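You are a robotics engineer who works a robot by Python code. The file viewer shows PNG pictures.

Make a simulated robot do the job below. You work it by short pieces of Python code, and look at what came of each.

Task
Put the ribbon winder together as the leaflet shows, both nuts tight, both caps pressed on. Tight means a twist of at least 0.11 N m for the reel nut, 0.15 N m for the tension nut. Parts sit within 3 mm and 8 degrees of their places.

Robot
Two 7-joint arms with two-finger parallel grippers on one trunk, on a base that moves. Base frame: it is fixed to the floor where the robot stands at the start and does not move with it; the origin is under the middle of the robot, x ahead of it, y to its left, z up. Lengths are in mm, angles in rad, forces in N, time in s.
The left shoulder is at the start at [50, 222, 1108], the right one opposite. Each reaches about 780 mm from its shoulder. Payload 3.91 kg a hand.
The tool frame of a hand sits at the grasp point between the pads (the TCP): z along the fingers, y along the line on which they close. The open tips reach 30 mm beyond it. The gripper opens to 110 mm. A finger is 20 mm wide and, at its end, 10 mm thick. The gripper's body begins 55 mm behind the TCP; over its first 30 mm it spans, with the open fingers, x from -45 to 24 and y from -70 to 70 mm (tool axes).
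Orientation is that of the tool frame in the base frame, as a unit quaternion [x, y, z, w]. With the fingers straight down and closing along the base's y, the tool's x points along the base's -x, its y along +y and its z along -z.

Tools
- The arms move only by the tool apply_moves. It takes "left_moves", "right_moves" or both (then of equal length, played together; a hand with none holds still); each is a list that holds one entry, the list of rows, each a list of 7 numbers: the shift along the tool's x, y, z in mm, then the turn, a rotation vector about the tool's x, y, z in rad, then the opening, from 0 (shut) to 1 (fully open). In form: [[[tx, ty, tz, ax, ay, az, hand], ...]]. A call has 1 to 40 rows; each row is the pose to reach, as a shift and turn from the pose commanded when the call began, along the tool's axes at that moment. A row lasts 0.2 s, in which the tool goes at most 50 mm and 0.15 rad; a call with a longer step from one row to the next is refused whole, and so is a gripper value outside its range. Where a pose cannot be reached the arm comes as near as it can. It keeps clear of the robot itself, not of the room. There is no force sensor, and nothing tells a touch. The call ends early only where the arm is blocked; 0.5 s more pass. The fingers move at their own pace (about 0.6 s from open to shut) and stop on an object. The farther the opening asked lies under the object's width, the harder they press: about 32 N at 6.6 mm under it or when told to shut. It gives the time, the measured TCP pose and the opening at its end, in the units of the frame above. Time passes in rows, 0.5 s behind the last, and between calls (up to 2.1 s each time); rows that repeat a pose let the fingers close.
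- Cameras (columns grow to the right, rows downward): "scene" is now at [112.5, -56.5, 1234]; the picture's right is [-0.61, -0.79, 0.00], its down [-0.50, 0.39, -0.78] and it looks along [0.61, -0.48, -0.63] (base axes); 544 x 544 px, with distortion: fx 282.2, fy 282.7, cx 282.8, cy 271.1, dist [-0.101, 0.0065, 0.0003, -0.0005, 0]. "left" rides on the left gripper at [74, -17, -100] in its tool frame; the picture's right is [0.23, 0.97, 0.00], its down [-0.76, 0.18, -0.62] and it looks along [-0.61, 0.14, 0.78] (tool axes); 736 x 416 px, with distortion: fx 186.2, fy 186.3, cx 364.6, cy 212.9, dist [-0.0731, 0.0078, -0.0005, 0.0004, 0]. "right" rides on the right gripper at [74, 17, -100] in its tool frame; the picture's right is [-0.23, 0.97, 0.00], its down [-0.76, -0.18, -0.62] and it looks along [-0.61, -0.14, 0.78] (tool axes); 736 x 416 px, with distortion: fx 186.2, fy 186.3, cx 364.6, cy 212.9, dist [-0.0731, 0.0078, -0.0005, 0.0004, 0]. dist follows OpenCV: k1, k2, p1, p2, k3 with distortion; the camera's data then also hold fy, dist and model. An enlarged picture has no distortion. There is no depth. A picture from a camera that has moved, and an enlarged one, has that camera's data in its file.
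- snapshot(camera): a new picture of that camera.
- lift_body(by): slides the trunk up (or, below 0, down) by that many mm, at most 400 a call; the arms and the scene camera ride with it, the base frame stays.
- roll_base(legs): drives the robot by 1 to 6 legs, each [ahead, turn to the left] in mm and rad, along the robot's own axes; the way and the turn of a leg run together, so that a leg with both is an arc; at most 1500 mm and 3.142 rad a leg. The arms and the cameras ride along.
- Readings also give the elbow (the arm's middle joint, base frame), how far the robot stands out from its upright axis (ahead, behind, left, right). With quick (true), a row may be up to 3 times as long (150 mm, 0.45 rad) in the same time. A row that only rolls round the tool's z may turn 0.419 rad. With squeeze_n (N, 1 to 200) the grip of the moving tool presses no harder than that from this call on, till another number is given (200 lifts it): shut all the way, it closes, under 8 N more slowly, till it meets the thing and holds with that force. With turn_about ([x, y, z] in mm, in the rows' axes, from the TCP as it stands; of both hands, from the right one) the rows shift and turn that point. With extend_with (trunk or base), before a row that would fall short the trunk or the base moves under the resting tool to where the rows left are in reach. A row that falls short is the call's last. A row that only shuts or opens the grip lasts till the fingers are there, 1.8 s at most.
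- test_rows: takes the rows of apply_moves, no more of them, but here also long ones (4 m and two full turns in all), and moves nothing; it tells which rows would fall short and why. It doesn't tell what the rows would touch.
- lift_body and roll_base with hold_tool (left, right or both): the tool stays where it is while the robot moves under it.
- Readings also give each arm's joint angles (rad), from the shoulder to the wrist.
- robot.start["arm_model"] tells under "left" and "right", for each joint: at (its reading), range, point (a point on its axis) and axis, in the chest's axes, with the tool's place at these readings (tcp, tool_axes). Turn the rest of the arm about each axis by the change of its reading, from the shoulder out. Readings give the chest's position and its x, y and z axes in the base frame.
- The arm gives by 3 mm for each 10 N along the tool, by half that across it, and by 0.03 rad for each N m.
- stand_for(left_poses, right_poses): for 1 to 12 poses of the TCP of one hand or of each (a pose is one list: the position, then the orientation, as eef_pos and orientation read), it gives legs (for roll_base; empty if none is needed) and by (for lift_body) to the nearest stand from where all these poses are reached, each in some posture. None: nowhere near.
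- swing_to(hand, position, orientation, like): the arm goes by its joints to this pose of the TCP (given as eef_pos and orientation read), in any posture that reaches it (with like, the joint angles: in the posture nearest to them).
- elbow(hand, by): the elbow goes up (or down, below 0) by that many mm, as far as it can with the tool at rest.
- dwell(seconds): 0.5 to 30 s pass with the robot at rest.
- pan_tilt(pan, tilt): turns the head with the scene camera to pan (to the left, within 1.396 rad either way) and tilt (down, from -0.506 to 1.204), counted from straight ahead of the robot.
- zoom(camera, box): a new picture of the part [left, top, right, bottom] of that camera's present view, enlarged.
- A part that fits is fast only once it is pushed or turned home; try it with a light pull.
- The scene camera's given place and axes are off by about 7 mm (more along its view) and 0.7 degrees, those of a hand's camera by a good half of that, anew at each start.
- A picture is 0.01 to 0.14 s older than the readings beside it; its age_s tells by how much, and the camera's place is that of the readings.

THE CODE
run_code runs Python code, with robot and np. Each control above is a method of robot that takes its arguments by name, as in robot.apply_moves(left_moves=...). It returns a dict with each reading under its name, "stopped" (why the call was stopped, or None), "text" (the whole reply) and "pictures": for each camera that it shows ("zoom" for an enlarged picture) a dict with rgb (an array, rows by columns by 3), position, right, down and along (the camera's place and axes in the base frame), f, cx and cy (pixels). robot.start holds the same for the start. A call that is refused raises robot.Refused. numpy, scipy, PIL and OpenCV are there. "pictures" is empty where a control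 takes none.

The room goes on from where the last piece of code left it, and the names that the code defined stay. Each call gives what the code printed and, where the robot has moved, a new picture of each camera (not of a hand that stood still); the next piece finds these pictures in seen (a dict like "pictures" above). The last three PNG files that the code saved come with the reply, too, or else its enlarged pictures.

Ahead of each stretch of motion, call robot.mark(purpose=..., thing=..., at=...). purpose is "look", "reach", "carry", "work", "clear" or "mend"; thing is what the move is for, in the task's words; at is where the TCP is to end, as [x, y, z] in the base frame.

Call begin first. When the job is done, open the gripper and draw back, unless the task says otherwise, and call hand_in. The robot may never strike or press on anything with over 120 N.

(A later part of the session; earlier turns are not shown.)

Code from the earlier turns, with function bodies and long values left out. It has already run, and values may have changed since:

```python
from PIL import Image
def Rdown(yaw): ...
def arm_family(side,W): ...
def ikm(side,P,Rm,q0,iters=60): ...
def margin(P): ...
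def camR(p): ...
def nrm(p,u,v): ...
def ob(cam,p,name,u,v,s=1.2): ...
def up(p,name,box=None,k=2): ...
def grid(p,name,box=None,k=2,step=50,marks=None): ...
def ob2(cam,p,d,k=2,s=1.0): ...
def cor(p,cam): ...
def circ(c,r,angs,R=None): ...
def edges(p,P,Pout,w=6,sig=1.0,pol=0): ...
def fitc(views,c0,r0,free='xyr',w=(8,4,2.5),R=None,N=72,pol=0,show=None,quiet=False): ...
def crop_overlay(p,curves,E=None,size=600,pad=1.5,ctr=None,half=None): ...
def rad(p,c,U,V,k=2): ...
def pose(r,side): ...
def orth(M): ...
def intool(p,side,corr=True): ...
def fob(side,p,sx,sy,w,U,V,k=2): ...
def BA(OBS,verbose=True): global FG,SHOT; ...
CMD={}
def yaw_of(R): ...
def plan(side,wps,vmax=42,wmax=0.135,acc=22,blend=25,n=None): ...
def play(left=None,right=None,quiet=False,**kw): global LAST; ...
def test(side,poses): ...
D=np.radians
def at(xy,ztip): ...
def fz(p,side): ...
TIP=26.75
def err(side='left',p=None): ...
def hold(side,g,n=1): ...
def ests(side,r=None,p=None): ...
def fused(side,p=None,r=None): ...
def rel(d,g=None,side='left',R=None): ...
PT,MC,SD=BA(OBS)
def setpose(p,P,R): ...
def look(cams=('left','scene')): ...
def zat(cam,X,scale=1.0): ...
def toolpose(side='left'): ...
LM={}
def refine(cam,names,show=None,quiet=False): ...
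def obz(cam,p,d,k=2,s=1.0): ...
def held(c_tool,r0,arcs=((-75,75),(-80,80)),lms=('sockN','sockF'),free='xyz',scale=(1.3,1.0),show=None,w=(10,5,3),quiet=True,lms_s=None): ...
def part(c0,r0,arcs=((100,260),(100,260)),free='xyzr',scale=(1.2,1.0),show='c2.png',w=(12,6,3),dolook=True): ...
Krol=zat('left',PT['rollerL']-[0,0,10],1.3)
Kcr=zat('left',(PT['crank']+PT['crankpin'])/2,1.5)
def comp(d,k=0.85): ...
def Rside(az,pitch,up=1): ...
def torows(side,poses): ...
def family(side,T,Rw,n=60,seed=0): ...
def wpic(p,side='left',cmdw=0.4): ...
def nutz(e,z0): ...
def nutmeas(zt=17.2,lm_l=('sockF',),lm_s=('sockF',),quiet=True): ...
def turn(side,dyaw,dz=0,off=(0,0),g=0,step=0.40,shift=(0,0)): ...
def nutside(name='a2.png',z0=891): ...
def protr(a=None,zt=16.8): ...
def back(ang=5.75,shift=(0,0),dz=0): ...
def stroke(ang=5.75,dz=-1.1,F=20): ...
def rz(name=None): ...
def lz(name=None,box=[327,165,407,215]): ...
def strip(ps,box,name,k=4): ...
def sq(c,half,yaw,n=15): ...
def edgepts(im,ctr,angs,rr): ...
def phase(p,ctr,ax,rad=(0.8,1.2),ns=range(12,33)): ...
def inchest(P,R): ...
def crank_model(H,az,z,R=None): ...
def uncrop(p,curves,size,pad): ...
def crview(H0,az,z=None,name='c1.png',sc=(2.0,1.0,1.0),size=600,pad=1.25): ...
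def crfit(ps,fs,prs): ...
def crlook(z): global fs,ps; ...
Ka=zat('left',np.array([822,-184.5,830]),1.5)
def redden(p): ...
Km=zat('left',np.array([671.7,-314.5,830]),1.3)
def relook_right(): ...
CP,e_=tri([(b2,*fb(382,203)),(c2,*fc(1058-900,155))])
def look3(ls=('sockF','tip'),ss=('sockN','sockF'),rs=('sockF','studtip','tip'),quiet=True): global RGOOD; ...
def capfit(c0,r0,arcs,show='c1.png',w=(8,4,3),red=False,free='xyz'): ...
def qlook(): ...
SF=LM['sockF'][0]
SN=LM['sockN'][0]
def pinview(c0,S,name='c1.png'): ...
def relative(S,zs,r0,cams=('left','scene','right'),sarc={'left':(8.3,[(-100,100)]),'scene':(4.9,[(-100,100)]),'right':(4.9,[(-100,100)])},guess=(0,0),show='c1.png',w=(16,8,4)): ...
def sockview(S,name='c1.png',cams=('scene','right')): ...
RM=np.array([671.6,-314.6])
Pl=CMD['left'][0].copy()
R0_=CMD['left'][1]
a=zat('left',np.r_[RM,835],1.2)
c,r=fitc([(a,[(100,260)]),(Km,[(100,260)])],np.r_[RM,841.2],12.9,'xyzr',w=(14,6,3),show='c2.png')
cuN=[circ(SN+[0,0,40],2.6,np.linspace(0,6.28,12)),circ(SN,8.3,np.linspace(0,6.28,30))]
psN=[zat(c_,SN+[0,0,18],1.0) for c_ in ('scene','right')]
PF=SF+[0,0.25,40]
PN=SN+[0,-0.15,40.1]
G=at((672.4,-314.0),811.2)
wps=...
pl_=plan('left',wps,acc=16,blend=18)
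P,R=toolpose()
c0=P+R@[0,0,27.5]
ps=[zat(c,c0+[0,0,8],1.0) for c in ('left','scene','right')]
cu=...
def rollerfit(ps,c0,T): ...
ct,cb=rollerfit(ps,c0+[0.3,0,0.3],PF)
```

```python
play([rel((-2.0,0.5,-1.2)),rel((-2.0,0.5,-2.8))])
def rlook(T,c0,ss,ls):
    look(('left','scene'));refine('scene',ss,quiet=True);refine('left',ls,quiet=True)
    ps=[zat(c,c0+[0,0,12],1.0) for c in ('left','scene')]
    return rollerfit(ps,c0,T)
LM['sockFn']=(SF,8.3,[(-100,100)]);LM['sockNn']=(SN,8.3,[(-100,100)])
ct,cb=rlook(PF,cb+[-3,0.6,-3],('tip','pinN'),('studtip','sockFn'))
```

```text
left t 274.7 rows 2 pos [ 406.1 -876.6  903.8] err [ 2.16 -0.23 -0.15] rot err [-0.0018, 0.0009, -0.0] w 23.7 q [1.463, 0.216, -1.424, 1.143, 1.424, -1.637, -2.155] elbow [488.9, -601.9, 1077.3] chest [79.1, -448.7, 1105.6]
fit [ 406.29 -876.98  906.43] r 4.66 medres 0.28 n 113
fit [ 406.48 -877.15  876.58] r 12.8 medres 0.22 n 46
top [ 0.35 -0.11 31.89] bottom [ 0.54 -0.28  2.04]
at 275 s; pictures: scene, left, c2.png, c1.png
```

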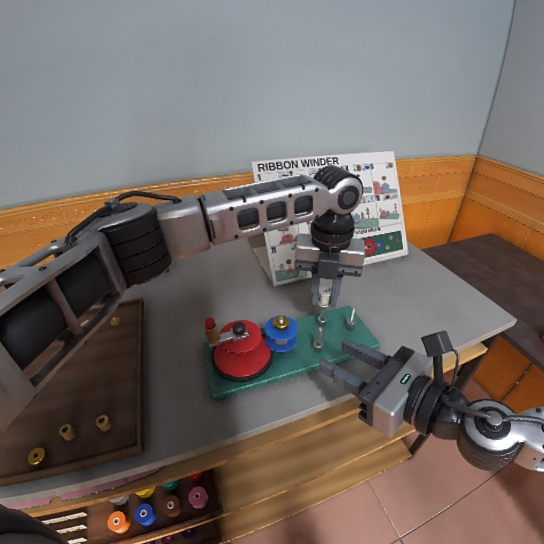

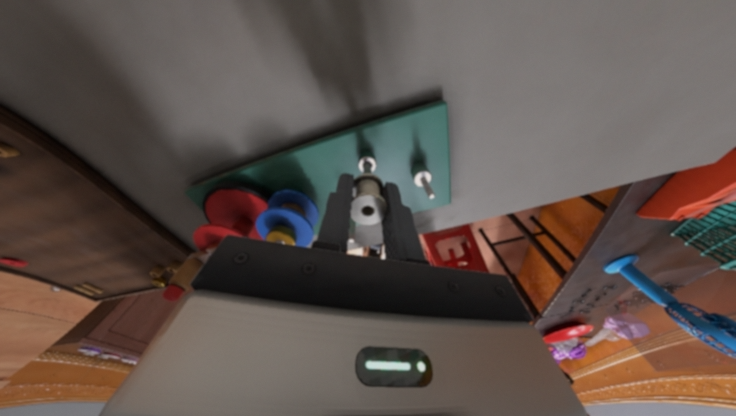

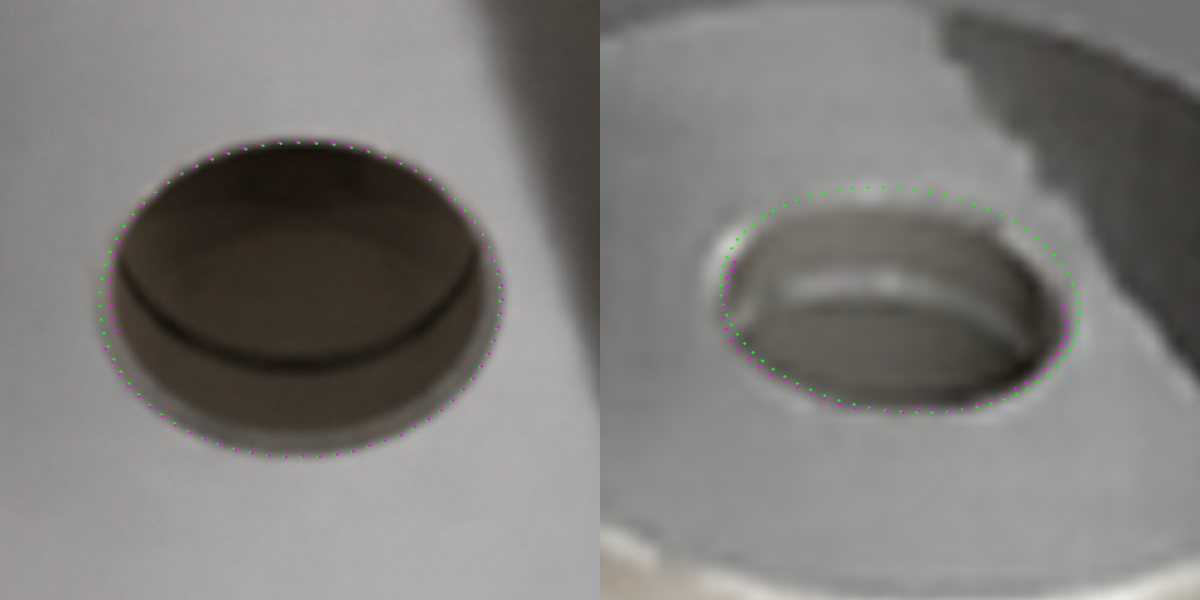

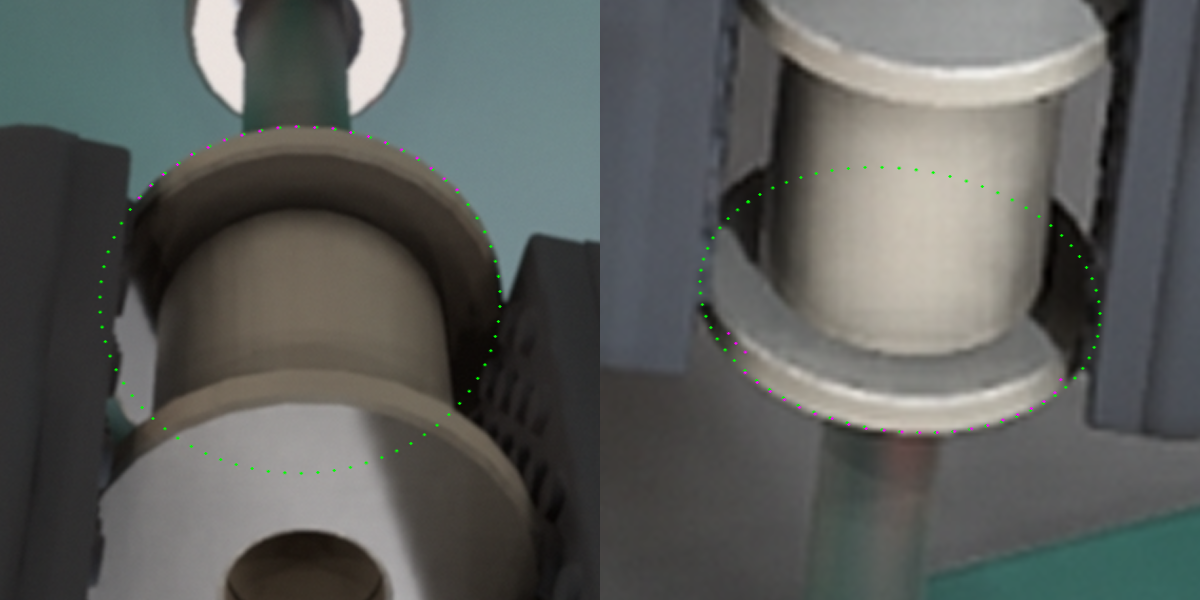

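```python
r=play([rel((-0.2,0.1,-3)),rel((-0.2,0.1,-8))])
if pose(r,'left')[0][2]-CMD['left'][0][2]<2.5:
    r=play(plan('left',[rel((0,0,-33.3))],vmax=11))
sA=sockview(SF)
```

```text
left t 275.5 rows 2 pos [ 404.5 -875.6  896.1] err [0.76 0.67 0.15] rot err [-0.0018, 0.0009, -0.0] w 23.7 q [1.449, 0.216, -1.428, 1.143, 1.415, -1.625, -2.155] elbow [484.1, -599.6, 1072.8] chest [79.2, -448.7, 1105.6]
left t 276.7 rows 4 pos [ 403.7 -876.   864.2] err [-0.04  0.27  1.55] rot err [-0.0018, 0.0009, -0.0] w 23.7 q [1.395, 0.213, -1.447, 1.129, 1.381, -1.573, -2.164] elbow [484.2, -596.8, 1054.2] chest [79.1, -448.6, 1105.6]
at 277 s; pictures: scene, left, c1.png
```

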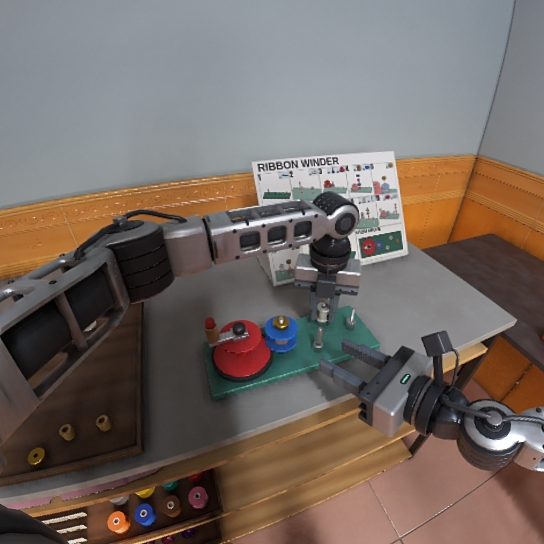

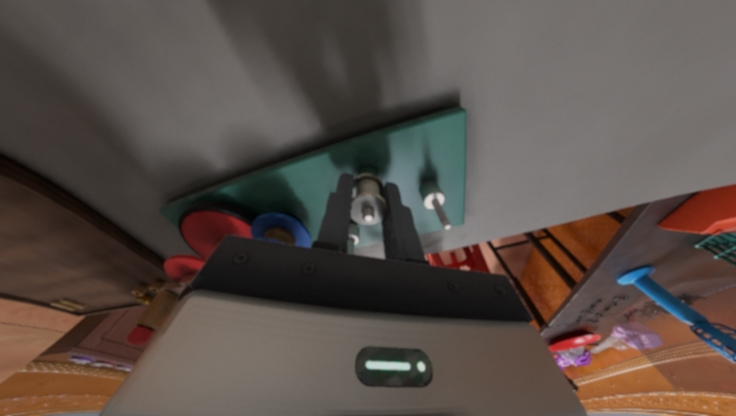

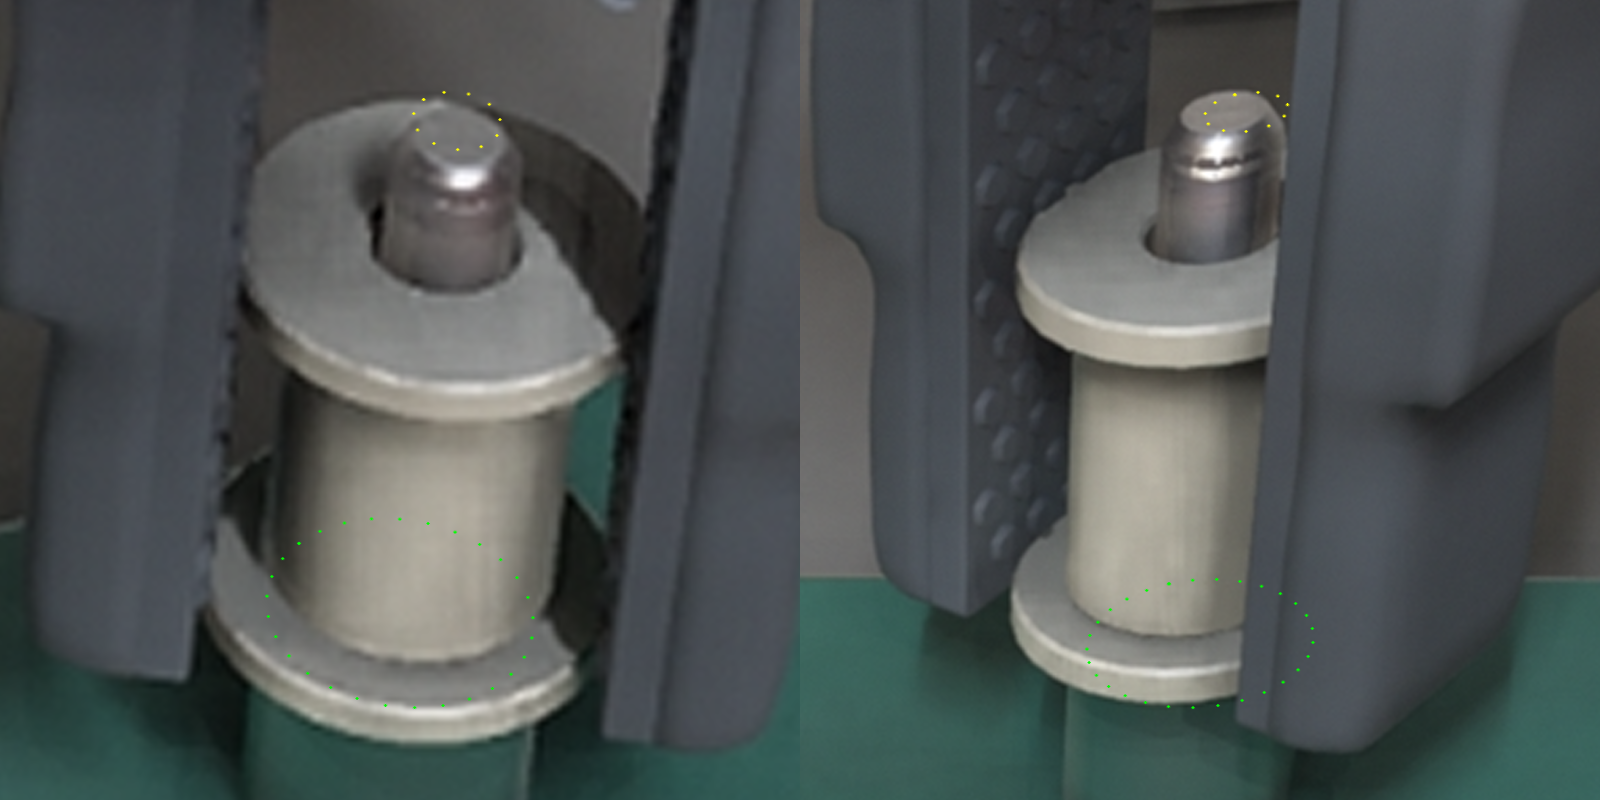

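```python
RL=np.array([821.6,-184.6])
Pl=CMD['left'][0].copy();R0_=CMD['left'][1]
robot.mark(purpose='clear',thing='first white roller',at=at(SF[:2],905).tolist())
play([rel((0,0,-0.6),.31)],quiet=True)
robot.mark(purpose='reach',thing='second white roller',at=at(RL,812).tolist())
wps=[(at(Pl[:2],900),R0_,.32),(at((520,-775),915),Rdown(D(-34)),.33),(at((680,-480),910),Rdown(D(2)),.34),(at(RL+[-8,-16],880),Rdown(D(34)),.34),(at(RL,850),Rdown(D(35)),.34)]
pl_=plan('left',wps,acc=20,blend=12);print(len(pl_),[np.round(p[0]-[0,0,TIP]).tolist() for p in pl_[:6]]);test('left',pl_+[(at(RL,811),Rdown(D(35)),.3)])
play(pl_)
look(('left',));P,R=toolpose();a=zat('left',np.r_[RL,835],1.2)
c,r=fitc([(a,[(100,260)])],np.r_[RL,841.2],12.8,'xy',w=(20,8,3),show='c2.png');print(P-CMD['left'][0],c-P)
Kw=zat('left',np.array([739,-168.5,815]),1.2)
cw,r=fitc([(redden(Kw),[(100,260)]),(redden(Kcr),[(100,260)])],np.array([739,-168.5,817]),13,'xyzr',w=(16,8,3),show='c1.png')
```

```text
24 [[404.0, -876.0, 845.0], [404.0, -876.0, 874.0], [415.0, -866.0, 902.0], [446.0, -839.0, 905.0], [477.0, -812.0, 909.0], [508.0, -785.0, 913.0]]
25 every row is in reach
left t 282.5 rows 24 pos [ 820.6 -184.5  874.9] err [-1.    0.1  -1.85] rot err [-0.0063, 0.0001, 0.0004] w 36.3 q [1.253, 1.712, -1.573, 0.737, 1.843, -1.395, -2.517] elbow [534.4, -199.9, 1111.3] chest [78.7, -449.7, 1104.0]
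fit [ 825.91 -185.5   841.2 ] r 12.8 medres 0.13 n 33
[-1.37 -0.31 -1.35] [  5.68  -0.59 -34.2 ]
fit [ 740.81 -168.53  816.87] r 13.72 medres 0.02 n 66
at 282 s; pictures: scene, left, c2.png, c1.png
```

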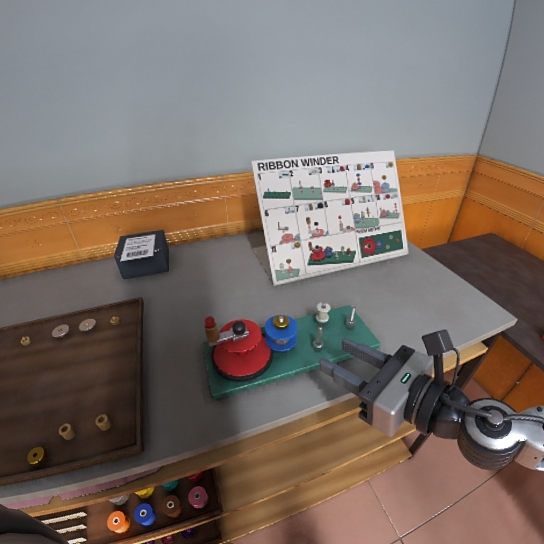

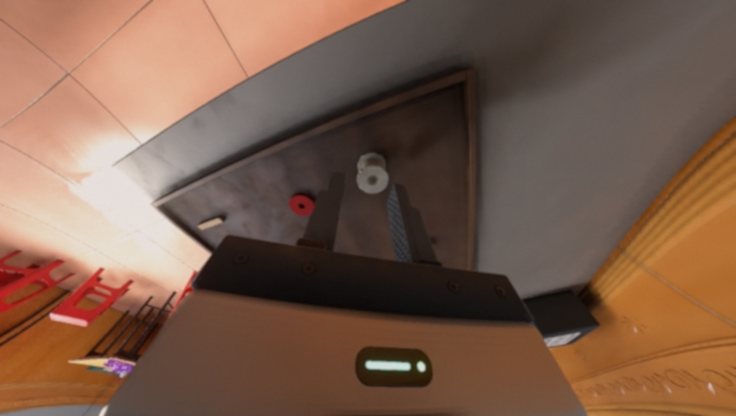

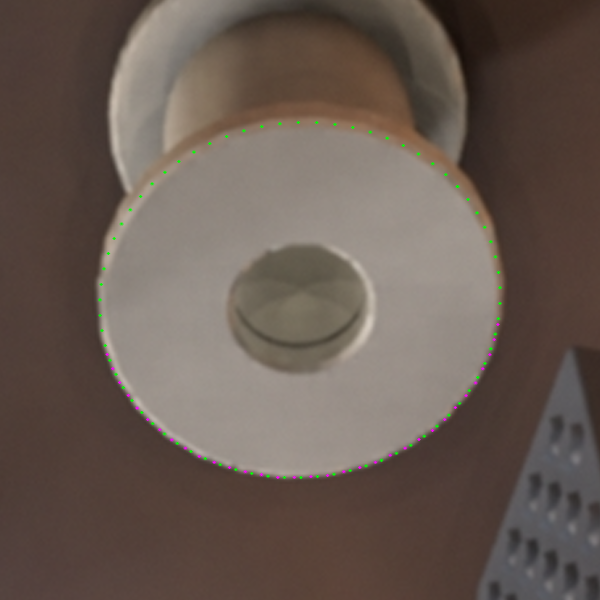

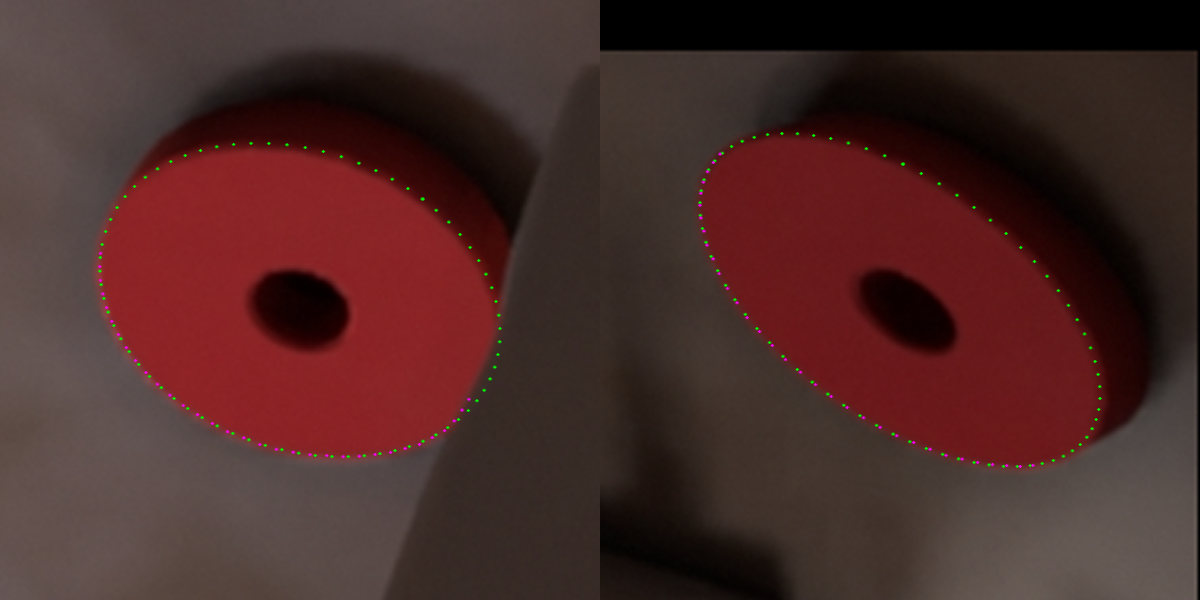

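```python
RW=cw.copy()
c2_,r=fitc([(a,[(100,260)]),(Ka,[(100,260)]),(Krol,[(100,260)])],c,12.8,'xyzr',w=(20,8,3),show='c2.png');print(c2_-P)
cb_,r=fitc([(a,[(-90,90)])],np.r_[c[:2],812.5],12.8,'xy',w=(12,6,3),show='c1.png')
```

```text
fit [ 826.03 -185.58  840.51] r 13.18 medres 0.5 n 97
[  5.81  -0.67 -34.9 ]
fit [ 825.83 -185.79  812.5 ] r 12.8 medres 0.48 n 37
at 282 s; pictures: c2.png, c1.png
```

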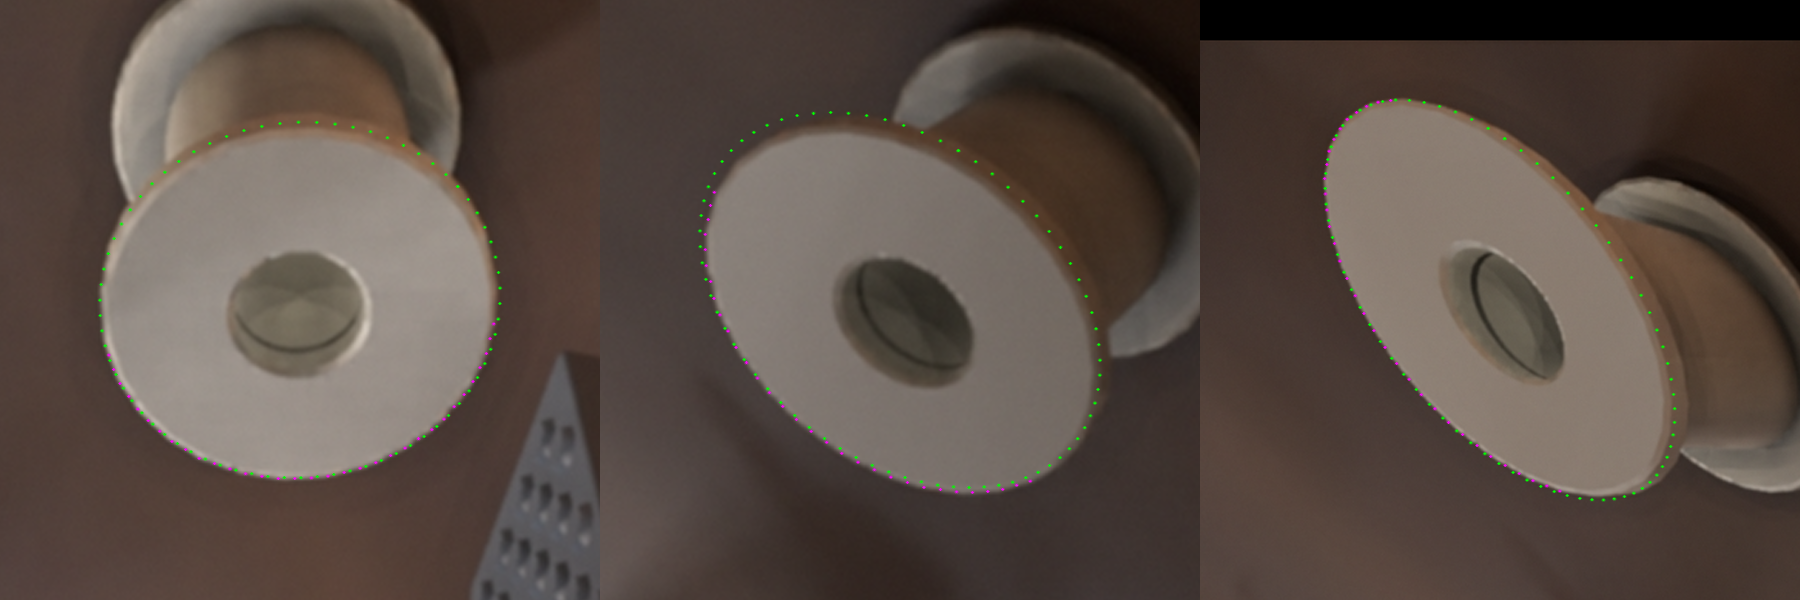

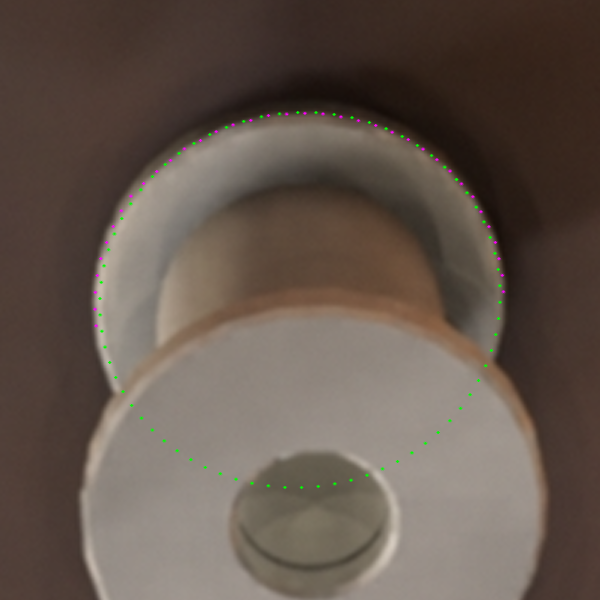

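```python
G=at((826.3,-185.4),811.8)
R0_=CMD['left'][1]
play([(at((825.8,-185.3),846),R0_,.34),(at(G[:2],835),R0_,.34),(at(G[:2],821),R0_,.33),(G,R0_,.32)])
play(hold('left',0.0),squeeze_n=20)
robot.mark(purpose='carry',thing='second white roller',at=at(SN[:2],835.5).tolist())
wps=[(G+[0,0,45],Rdown(D(35)),0),(at((680,-480),905),Rdown(D(2)),0),(at((520,-775),920),Rdown(D(-34)),0),(at((430,-835),920),Rdown(D(-46)),0),(at(PN[:2]+[5,-1],910),Rdown(D(-54)),0),(at(PN[:2],880),Rdown(D(-54)),0)]
pl_=plan('left',wps,acc=16,blend=18);print(len(pl_),[np.round(p[0]-[0,0,TIP]).tolist() for p in pl_[-8:]])
play(pl_)
look(('left',));P,R=toolpose();c0=P+R@[0,0,27.2]
ct,cb=rlook(PN,c0,('tip','studtip'),('studtip','sockNn'))
```

```text
left t 283.9 rows 4 pos [ 827.6 -187.   838.4] err [ 1.3  -1.6  -0.15] rot err [-0.0044, 0.0007, -0.0015] w 35.3 q [1.194, 1.621, -1.723, 0.62, 2.028, -1.292, -2.587] elbow [549.7, -219.0, 1101.7] chest [78.7, -449.7, 1104.0]
left t 284.9 rows 1 pos [ 827.6 -186.6  838.4] err [ 1.3  -1.2  -0.15] rot err [0.0037, -0.0051, 0.0048] w 24.9 q [1.194, 1.63, -1.719, 0.639, 2.014, -1.281, -2.571] elbow [547.6, -215.2, 1100.1] chest [78.7, -449.7, 1103.9]
25 [[537.0, -744.0, 918.0], [515.0, -777.0, 920.0], [482.0, -801.0, 920.0], [448.0, -823.0, 920.0], [412.0, -831.0, 917.0], [377.0, -824.0, 907.0], [370.0, -823.0, 888.0], [369.0, -823.0, 880.0]]
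left t 290.2 rows 25 pos [ 368.  -823.6  905.9] err [-0.86 -0.9  -0.85] rot err [-0.0009, 0.0027, -0.0] w 24.9 q [1.414, 0.333, -1.408, 1.501, 1.415, -1.669, -1.922] elbow [513.0, -571.7, 1071.0] chest [79.9, -448.9, 1113.7]
fit [ 368.75 -823.95  910.24] r 4.62 medres 0.23 n 113
fit [ 368.59 -823.84  880.66] r 12.8 medres 0.24 n 46
top [-0.11 -1.25 35.74] bottom [-0.27 -1.14  6.16]
at 290 s; pictures: scene, left, c2.png, c1.png
```

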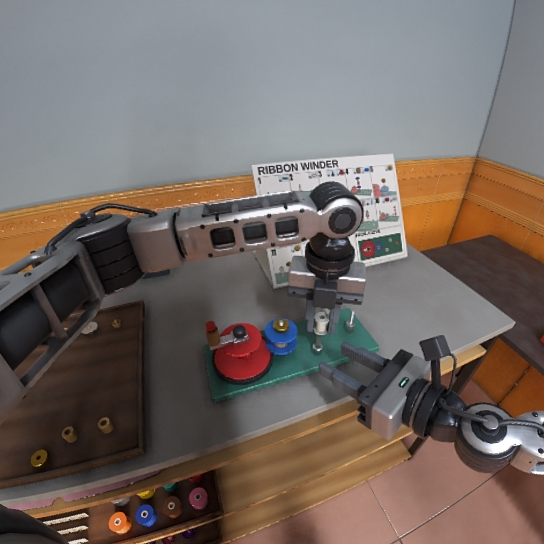

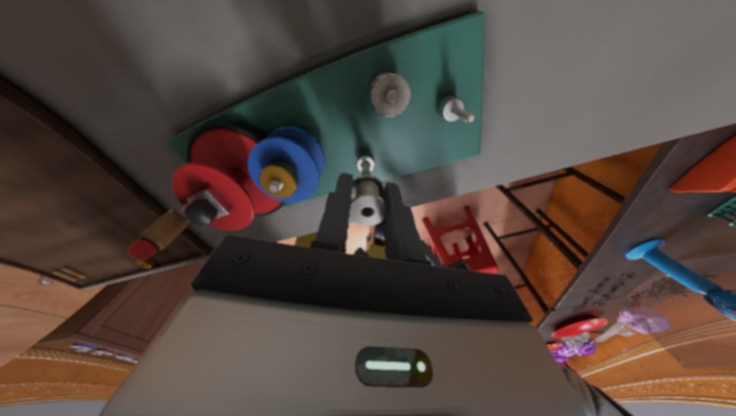

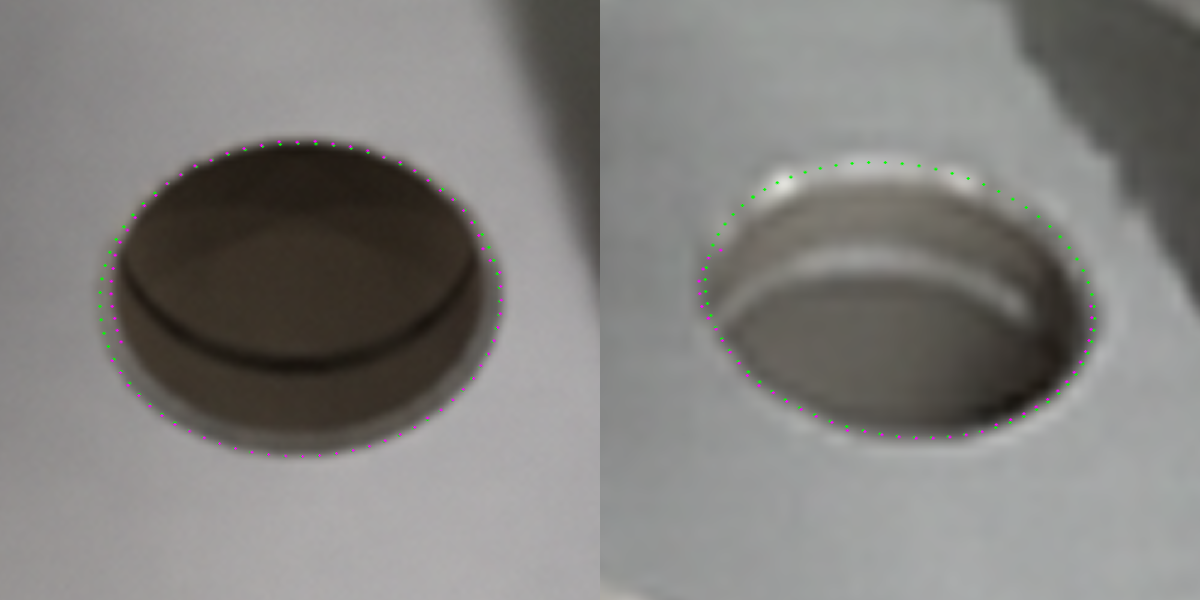

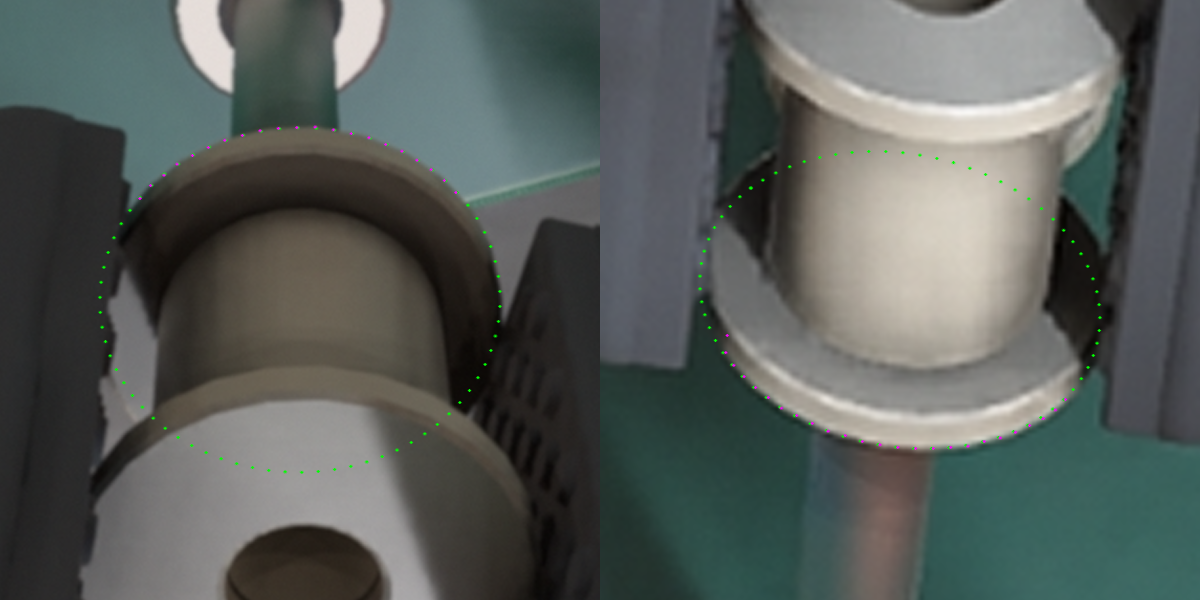

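```python
r=play([rel((0.2,0.8,-2.5)),rel((0.2,0.8,-6)),rel((0.2,0.8,-11))])
if pose(r,'left')[0][2]-CMD['left'][0][2]<2.3:
    r=play(plan('left',[rel((0,0,-34.8))],vmax=11))
sA=sockview(SN,cams=('scene',))
```

```text
left t 291.0 rows 3 pos [ 369.4 -822.4  894.7] err [ 0.34 -0.5  -1.05] rot err [-0.0009, 0.0027, -0.0] w 24.9 q [1.395, 0.339, -1.419, 1.508, 1.4, -1.649, -1.92] elbow [511.8, -573.2, 1067.7] chest [79.9, -448.9, 1113.7]
left t 292.3 rows 4 pos [ 368.  -822.5  862.2] err [-1.06 -0.6   1.25] rot err [-0.0009, 0.0027, -0.0] w 24.9 q [1.337, 0.333, -1.449, 1.484, 1.347, -1.593, -1.936] elbow [510.5, -569.8, 1049.6] chest [79.8, -448.6, 1113.8]
at 292 s; pictures: scene, left, c1.png
```

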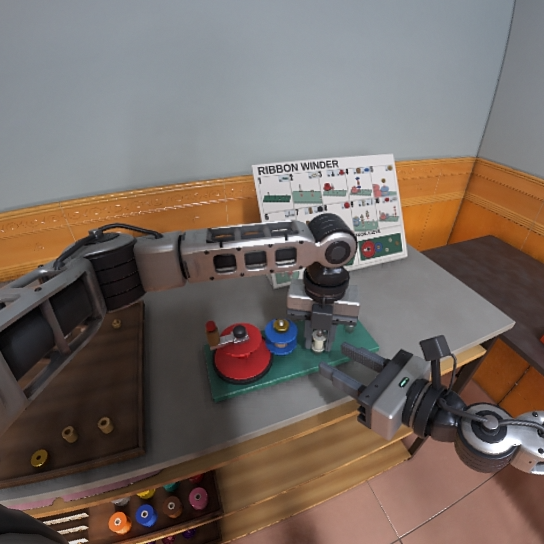

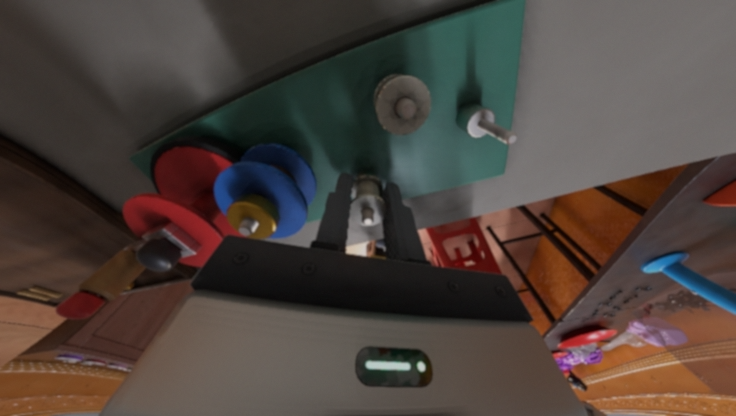

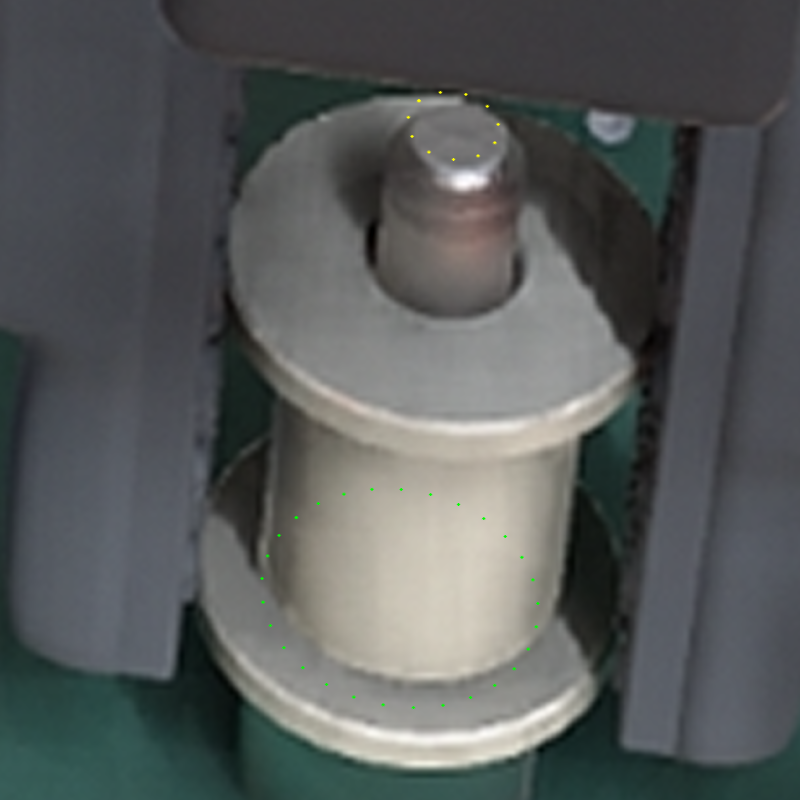

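```python
DR=PT['steelR2'][:2];DL=PT['steelL2'][:2];ST=PT['stud'].copy()
Pl=CMD['left'][0].copy();R0_=CMD['left'][1]
robot.mark(purpose='clear',thing='second white roller',at=at(SN[:2],915).tolist())
play([rel((0,0,0),.285)],quiet=True)
robot.mark(purpose='reach',thing='first steel disc',at=at(DR,818).tolist())
wps=[(at(Pl[:2],912),R0_,.29),(at((440,-830),920),Rdown(D(-42)),.32),(at((560,-740),915),Rdown(D(-20)),.36),(at(DR+[-10,-12],865),Rdown(D(14)),.4),(at(DR,834),Rdown(D(15)),.4)]
pl_=plan('left',wps,acc=20,blend=12);print(len(pl_),[np.round(p[0]-[0,0,TIP]).tolist() for p in pl_[:8]])
play(pl_)
c,d,a,b=part(np.r_[DR,823.2],16.5,free='xyz');print(d)
relook_right();refine('scene',('tip','studtip'));refine('right',('studtip','tip'))
for nm,c0,r0 in (('pinF',PF,2.65),('pinN',PN,2.65),('studsh',PT['studf'],8.3)):
    c_,r_=fitc([(zat(cam,c0,1.0),[(100,260)] if nm!='studsh' else [(60,140),(220,300)]) for cam in ('scene','right')],c0,r0,'xy' if nm!='studsh' else 'xyr',w=(10,5,3),show='c_%s.png'%nm)
    print(nm,c_-c0)
```

```text
17 [[369.0, -822.0, 844.0], [369.0, -822.0, 873.0], [373.0, -822.0, 910.0], [411.0, -827.0, 917.0], [449.0, -823.0, 920.0], [481.0, -799.0, 918.0], [514.0, -775.0, 917.0], [546.0, -750.0, 916.0]]
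left t 296.7 rows 17 pos [ 726.3 -513.7  863.3] err [-1.6  -0.34  2.55] rot err [-0.004, -0.0005, -0.0009] w 43.8 q [1.14, 1.422, -1.276, 1.492, 1.52, -1.431, -1.801] elbow [575.5, -272.1, 1091.9] chest [79.9, -448.9, 1114.0]
fit [ 728.16 -512.83  822.94] r 16.5 medres 0.23 n 66
  tool-cmd [-1.36 -0.04  1.9 ] in tool [ 1.71 -0.28 39.71]
[  1.62   0.58 -39.71]
scene shift [-1.    2.27  2.39] mrad [  0.75   0.34 -10.01] res [-0.21  0.44  0.19 -0.45]
right shift [-0.07 -0.23  0.  ] mrad [-0.1   0.2  -0.24] res [ 0.   -0.02 -0.    0.02]
fit [ 408.34 -876.98  874.54] r 2.65 medres 0.31 n 59
pinF [ 2.39 -0.11  0.  ]
fit [ 370.49 -822.65  874.5 ] r 2.65 medres 0.52 n 52
pinN [1.63 0.05 0.  ]
fit [ 360.56 -912.    838.31] r 8.46 medres 1.31 n 44
studsh [ 0.46 -0.29  0.  ]
at 297 s; pictures: scene, left, c_pinF.png, c_pinN.png, c_studsh.png
```

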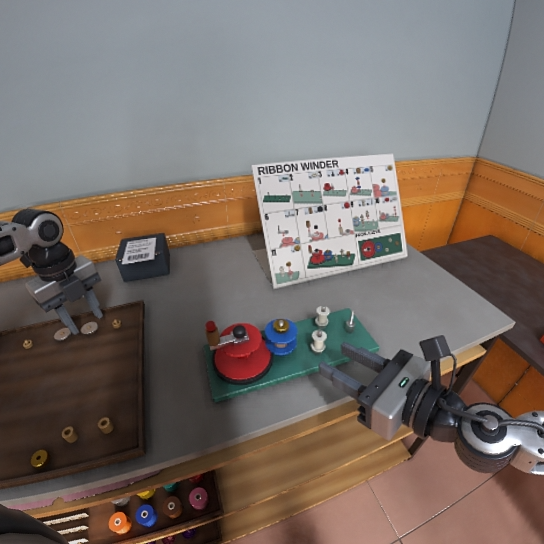

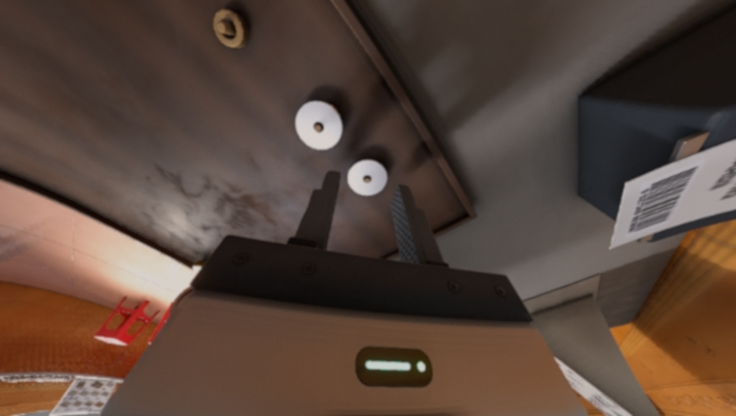

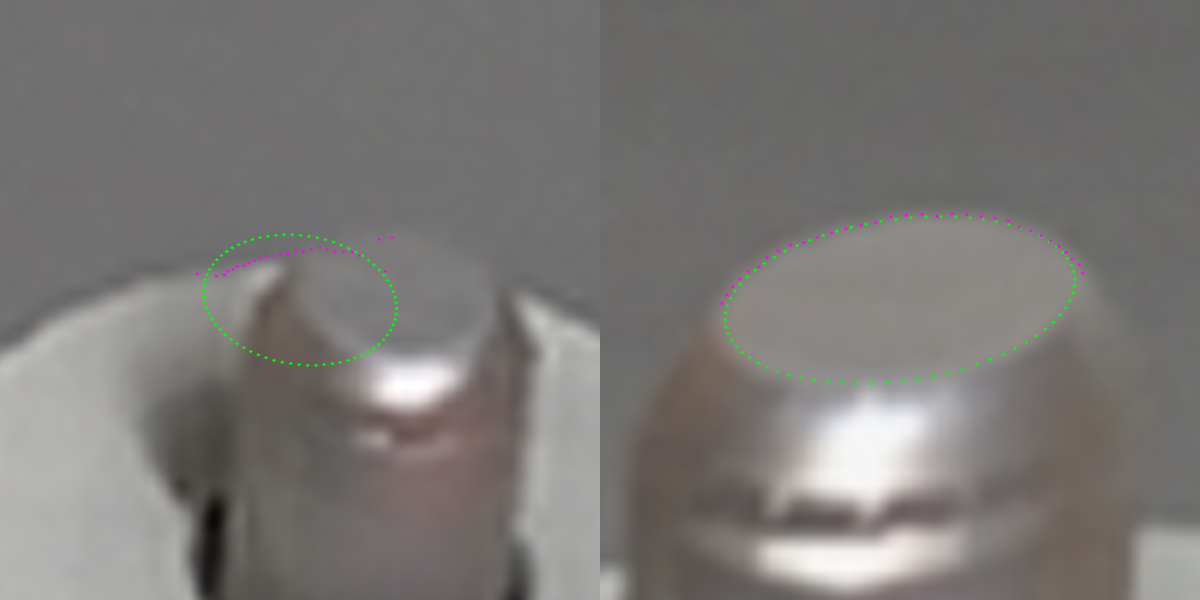

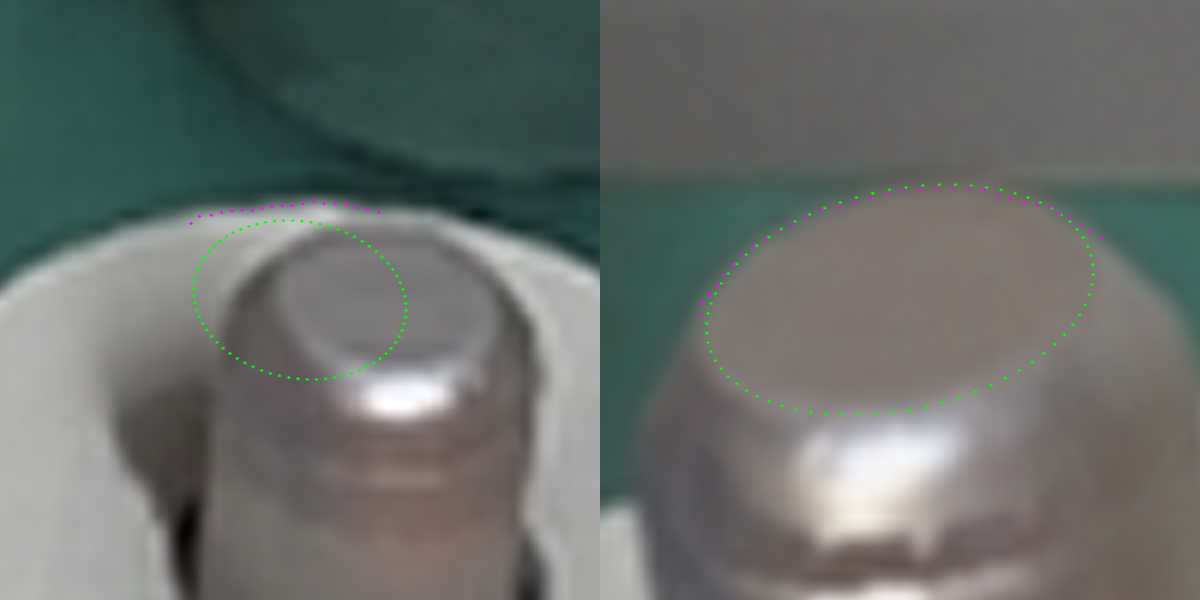

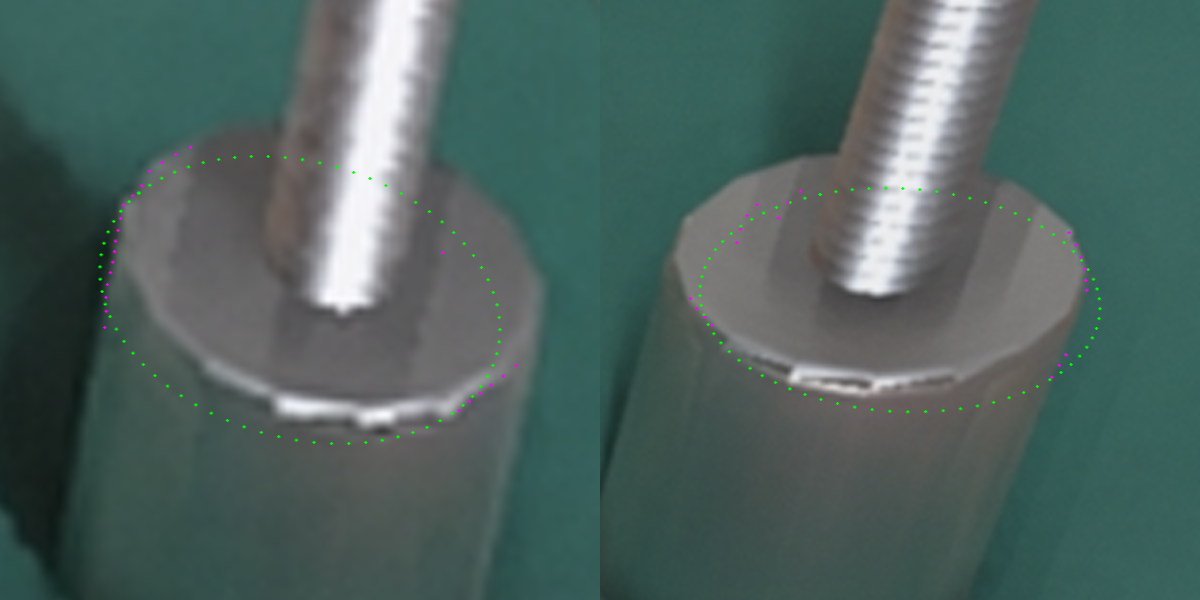

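```python
look(('scene',));refine('scene',('tip','disc2f'))
for nm,c0 in (('rolF',SF+[0,0,30]),('rolN',SN+[0,0,30])):
    c_,r_=fitc([(zat(cam,c0,1.0),[(80,150),(210,280)]) for cam in ('scene','right')],c0,12.8,'xyzr',w=(10,5,3),show='c_%s.png'%nm);print(nm,c_-c0)
    LM[nm]=(c_,r_,[(80,150),(210,280)])
sh0=np.array([360.1,-911.7,840.3]);ps=[zat(cam,sh0+[0,0,14],1.0) for cam in ('scene','right')]
cu=[circ(sh0,8.7,np.linspace(0,6.28,36)),circ(ST,2.1,np.linspace(0,6.28,12))]
Image.fromarray(np.hstack([crop_overlay(p,cu,size=900,pad=1.2) for p in ps])).save('c1.png');fb,fc=[uncrop(p,cu,900,1.2) for p in ps]
```

```text
scene shift [ 0.11  0.02 -0.07] mrad [ 0.07 -0.04 -0.03] res [-0.04  0.07  0.04 -0.07]
fit [ 404.51 -875.47  866.34] r 12.66 medres 0.27 n 60
rolF [-1.44  1.65  1.8 ]
fit [ 368.42 -822.53  865.45] r 12.74 medres 0.37 n 60
rolN [-0.44  0.02  1.04]
at 297 s; pictures: c_rolF.png, c_rolN.png, c1.png
```

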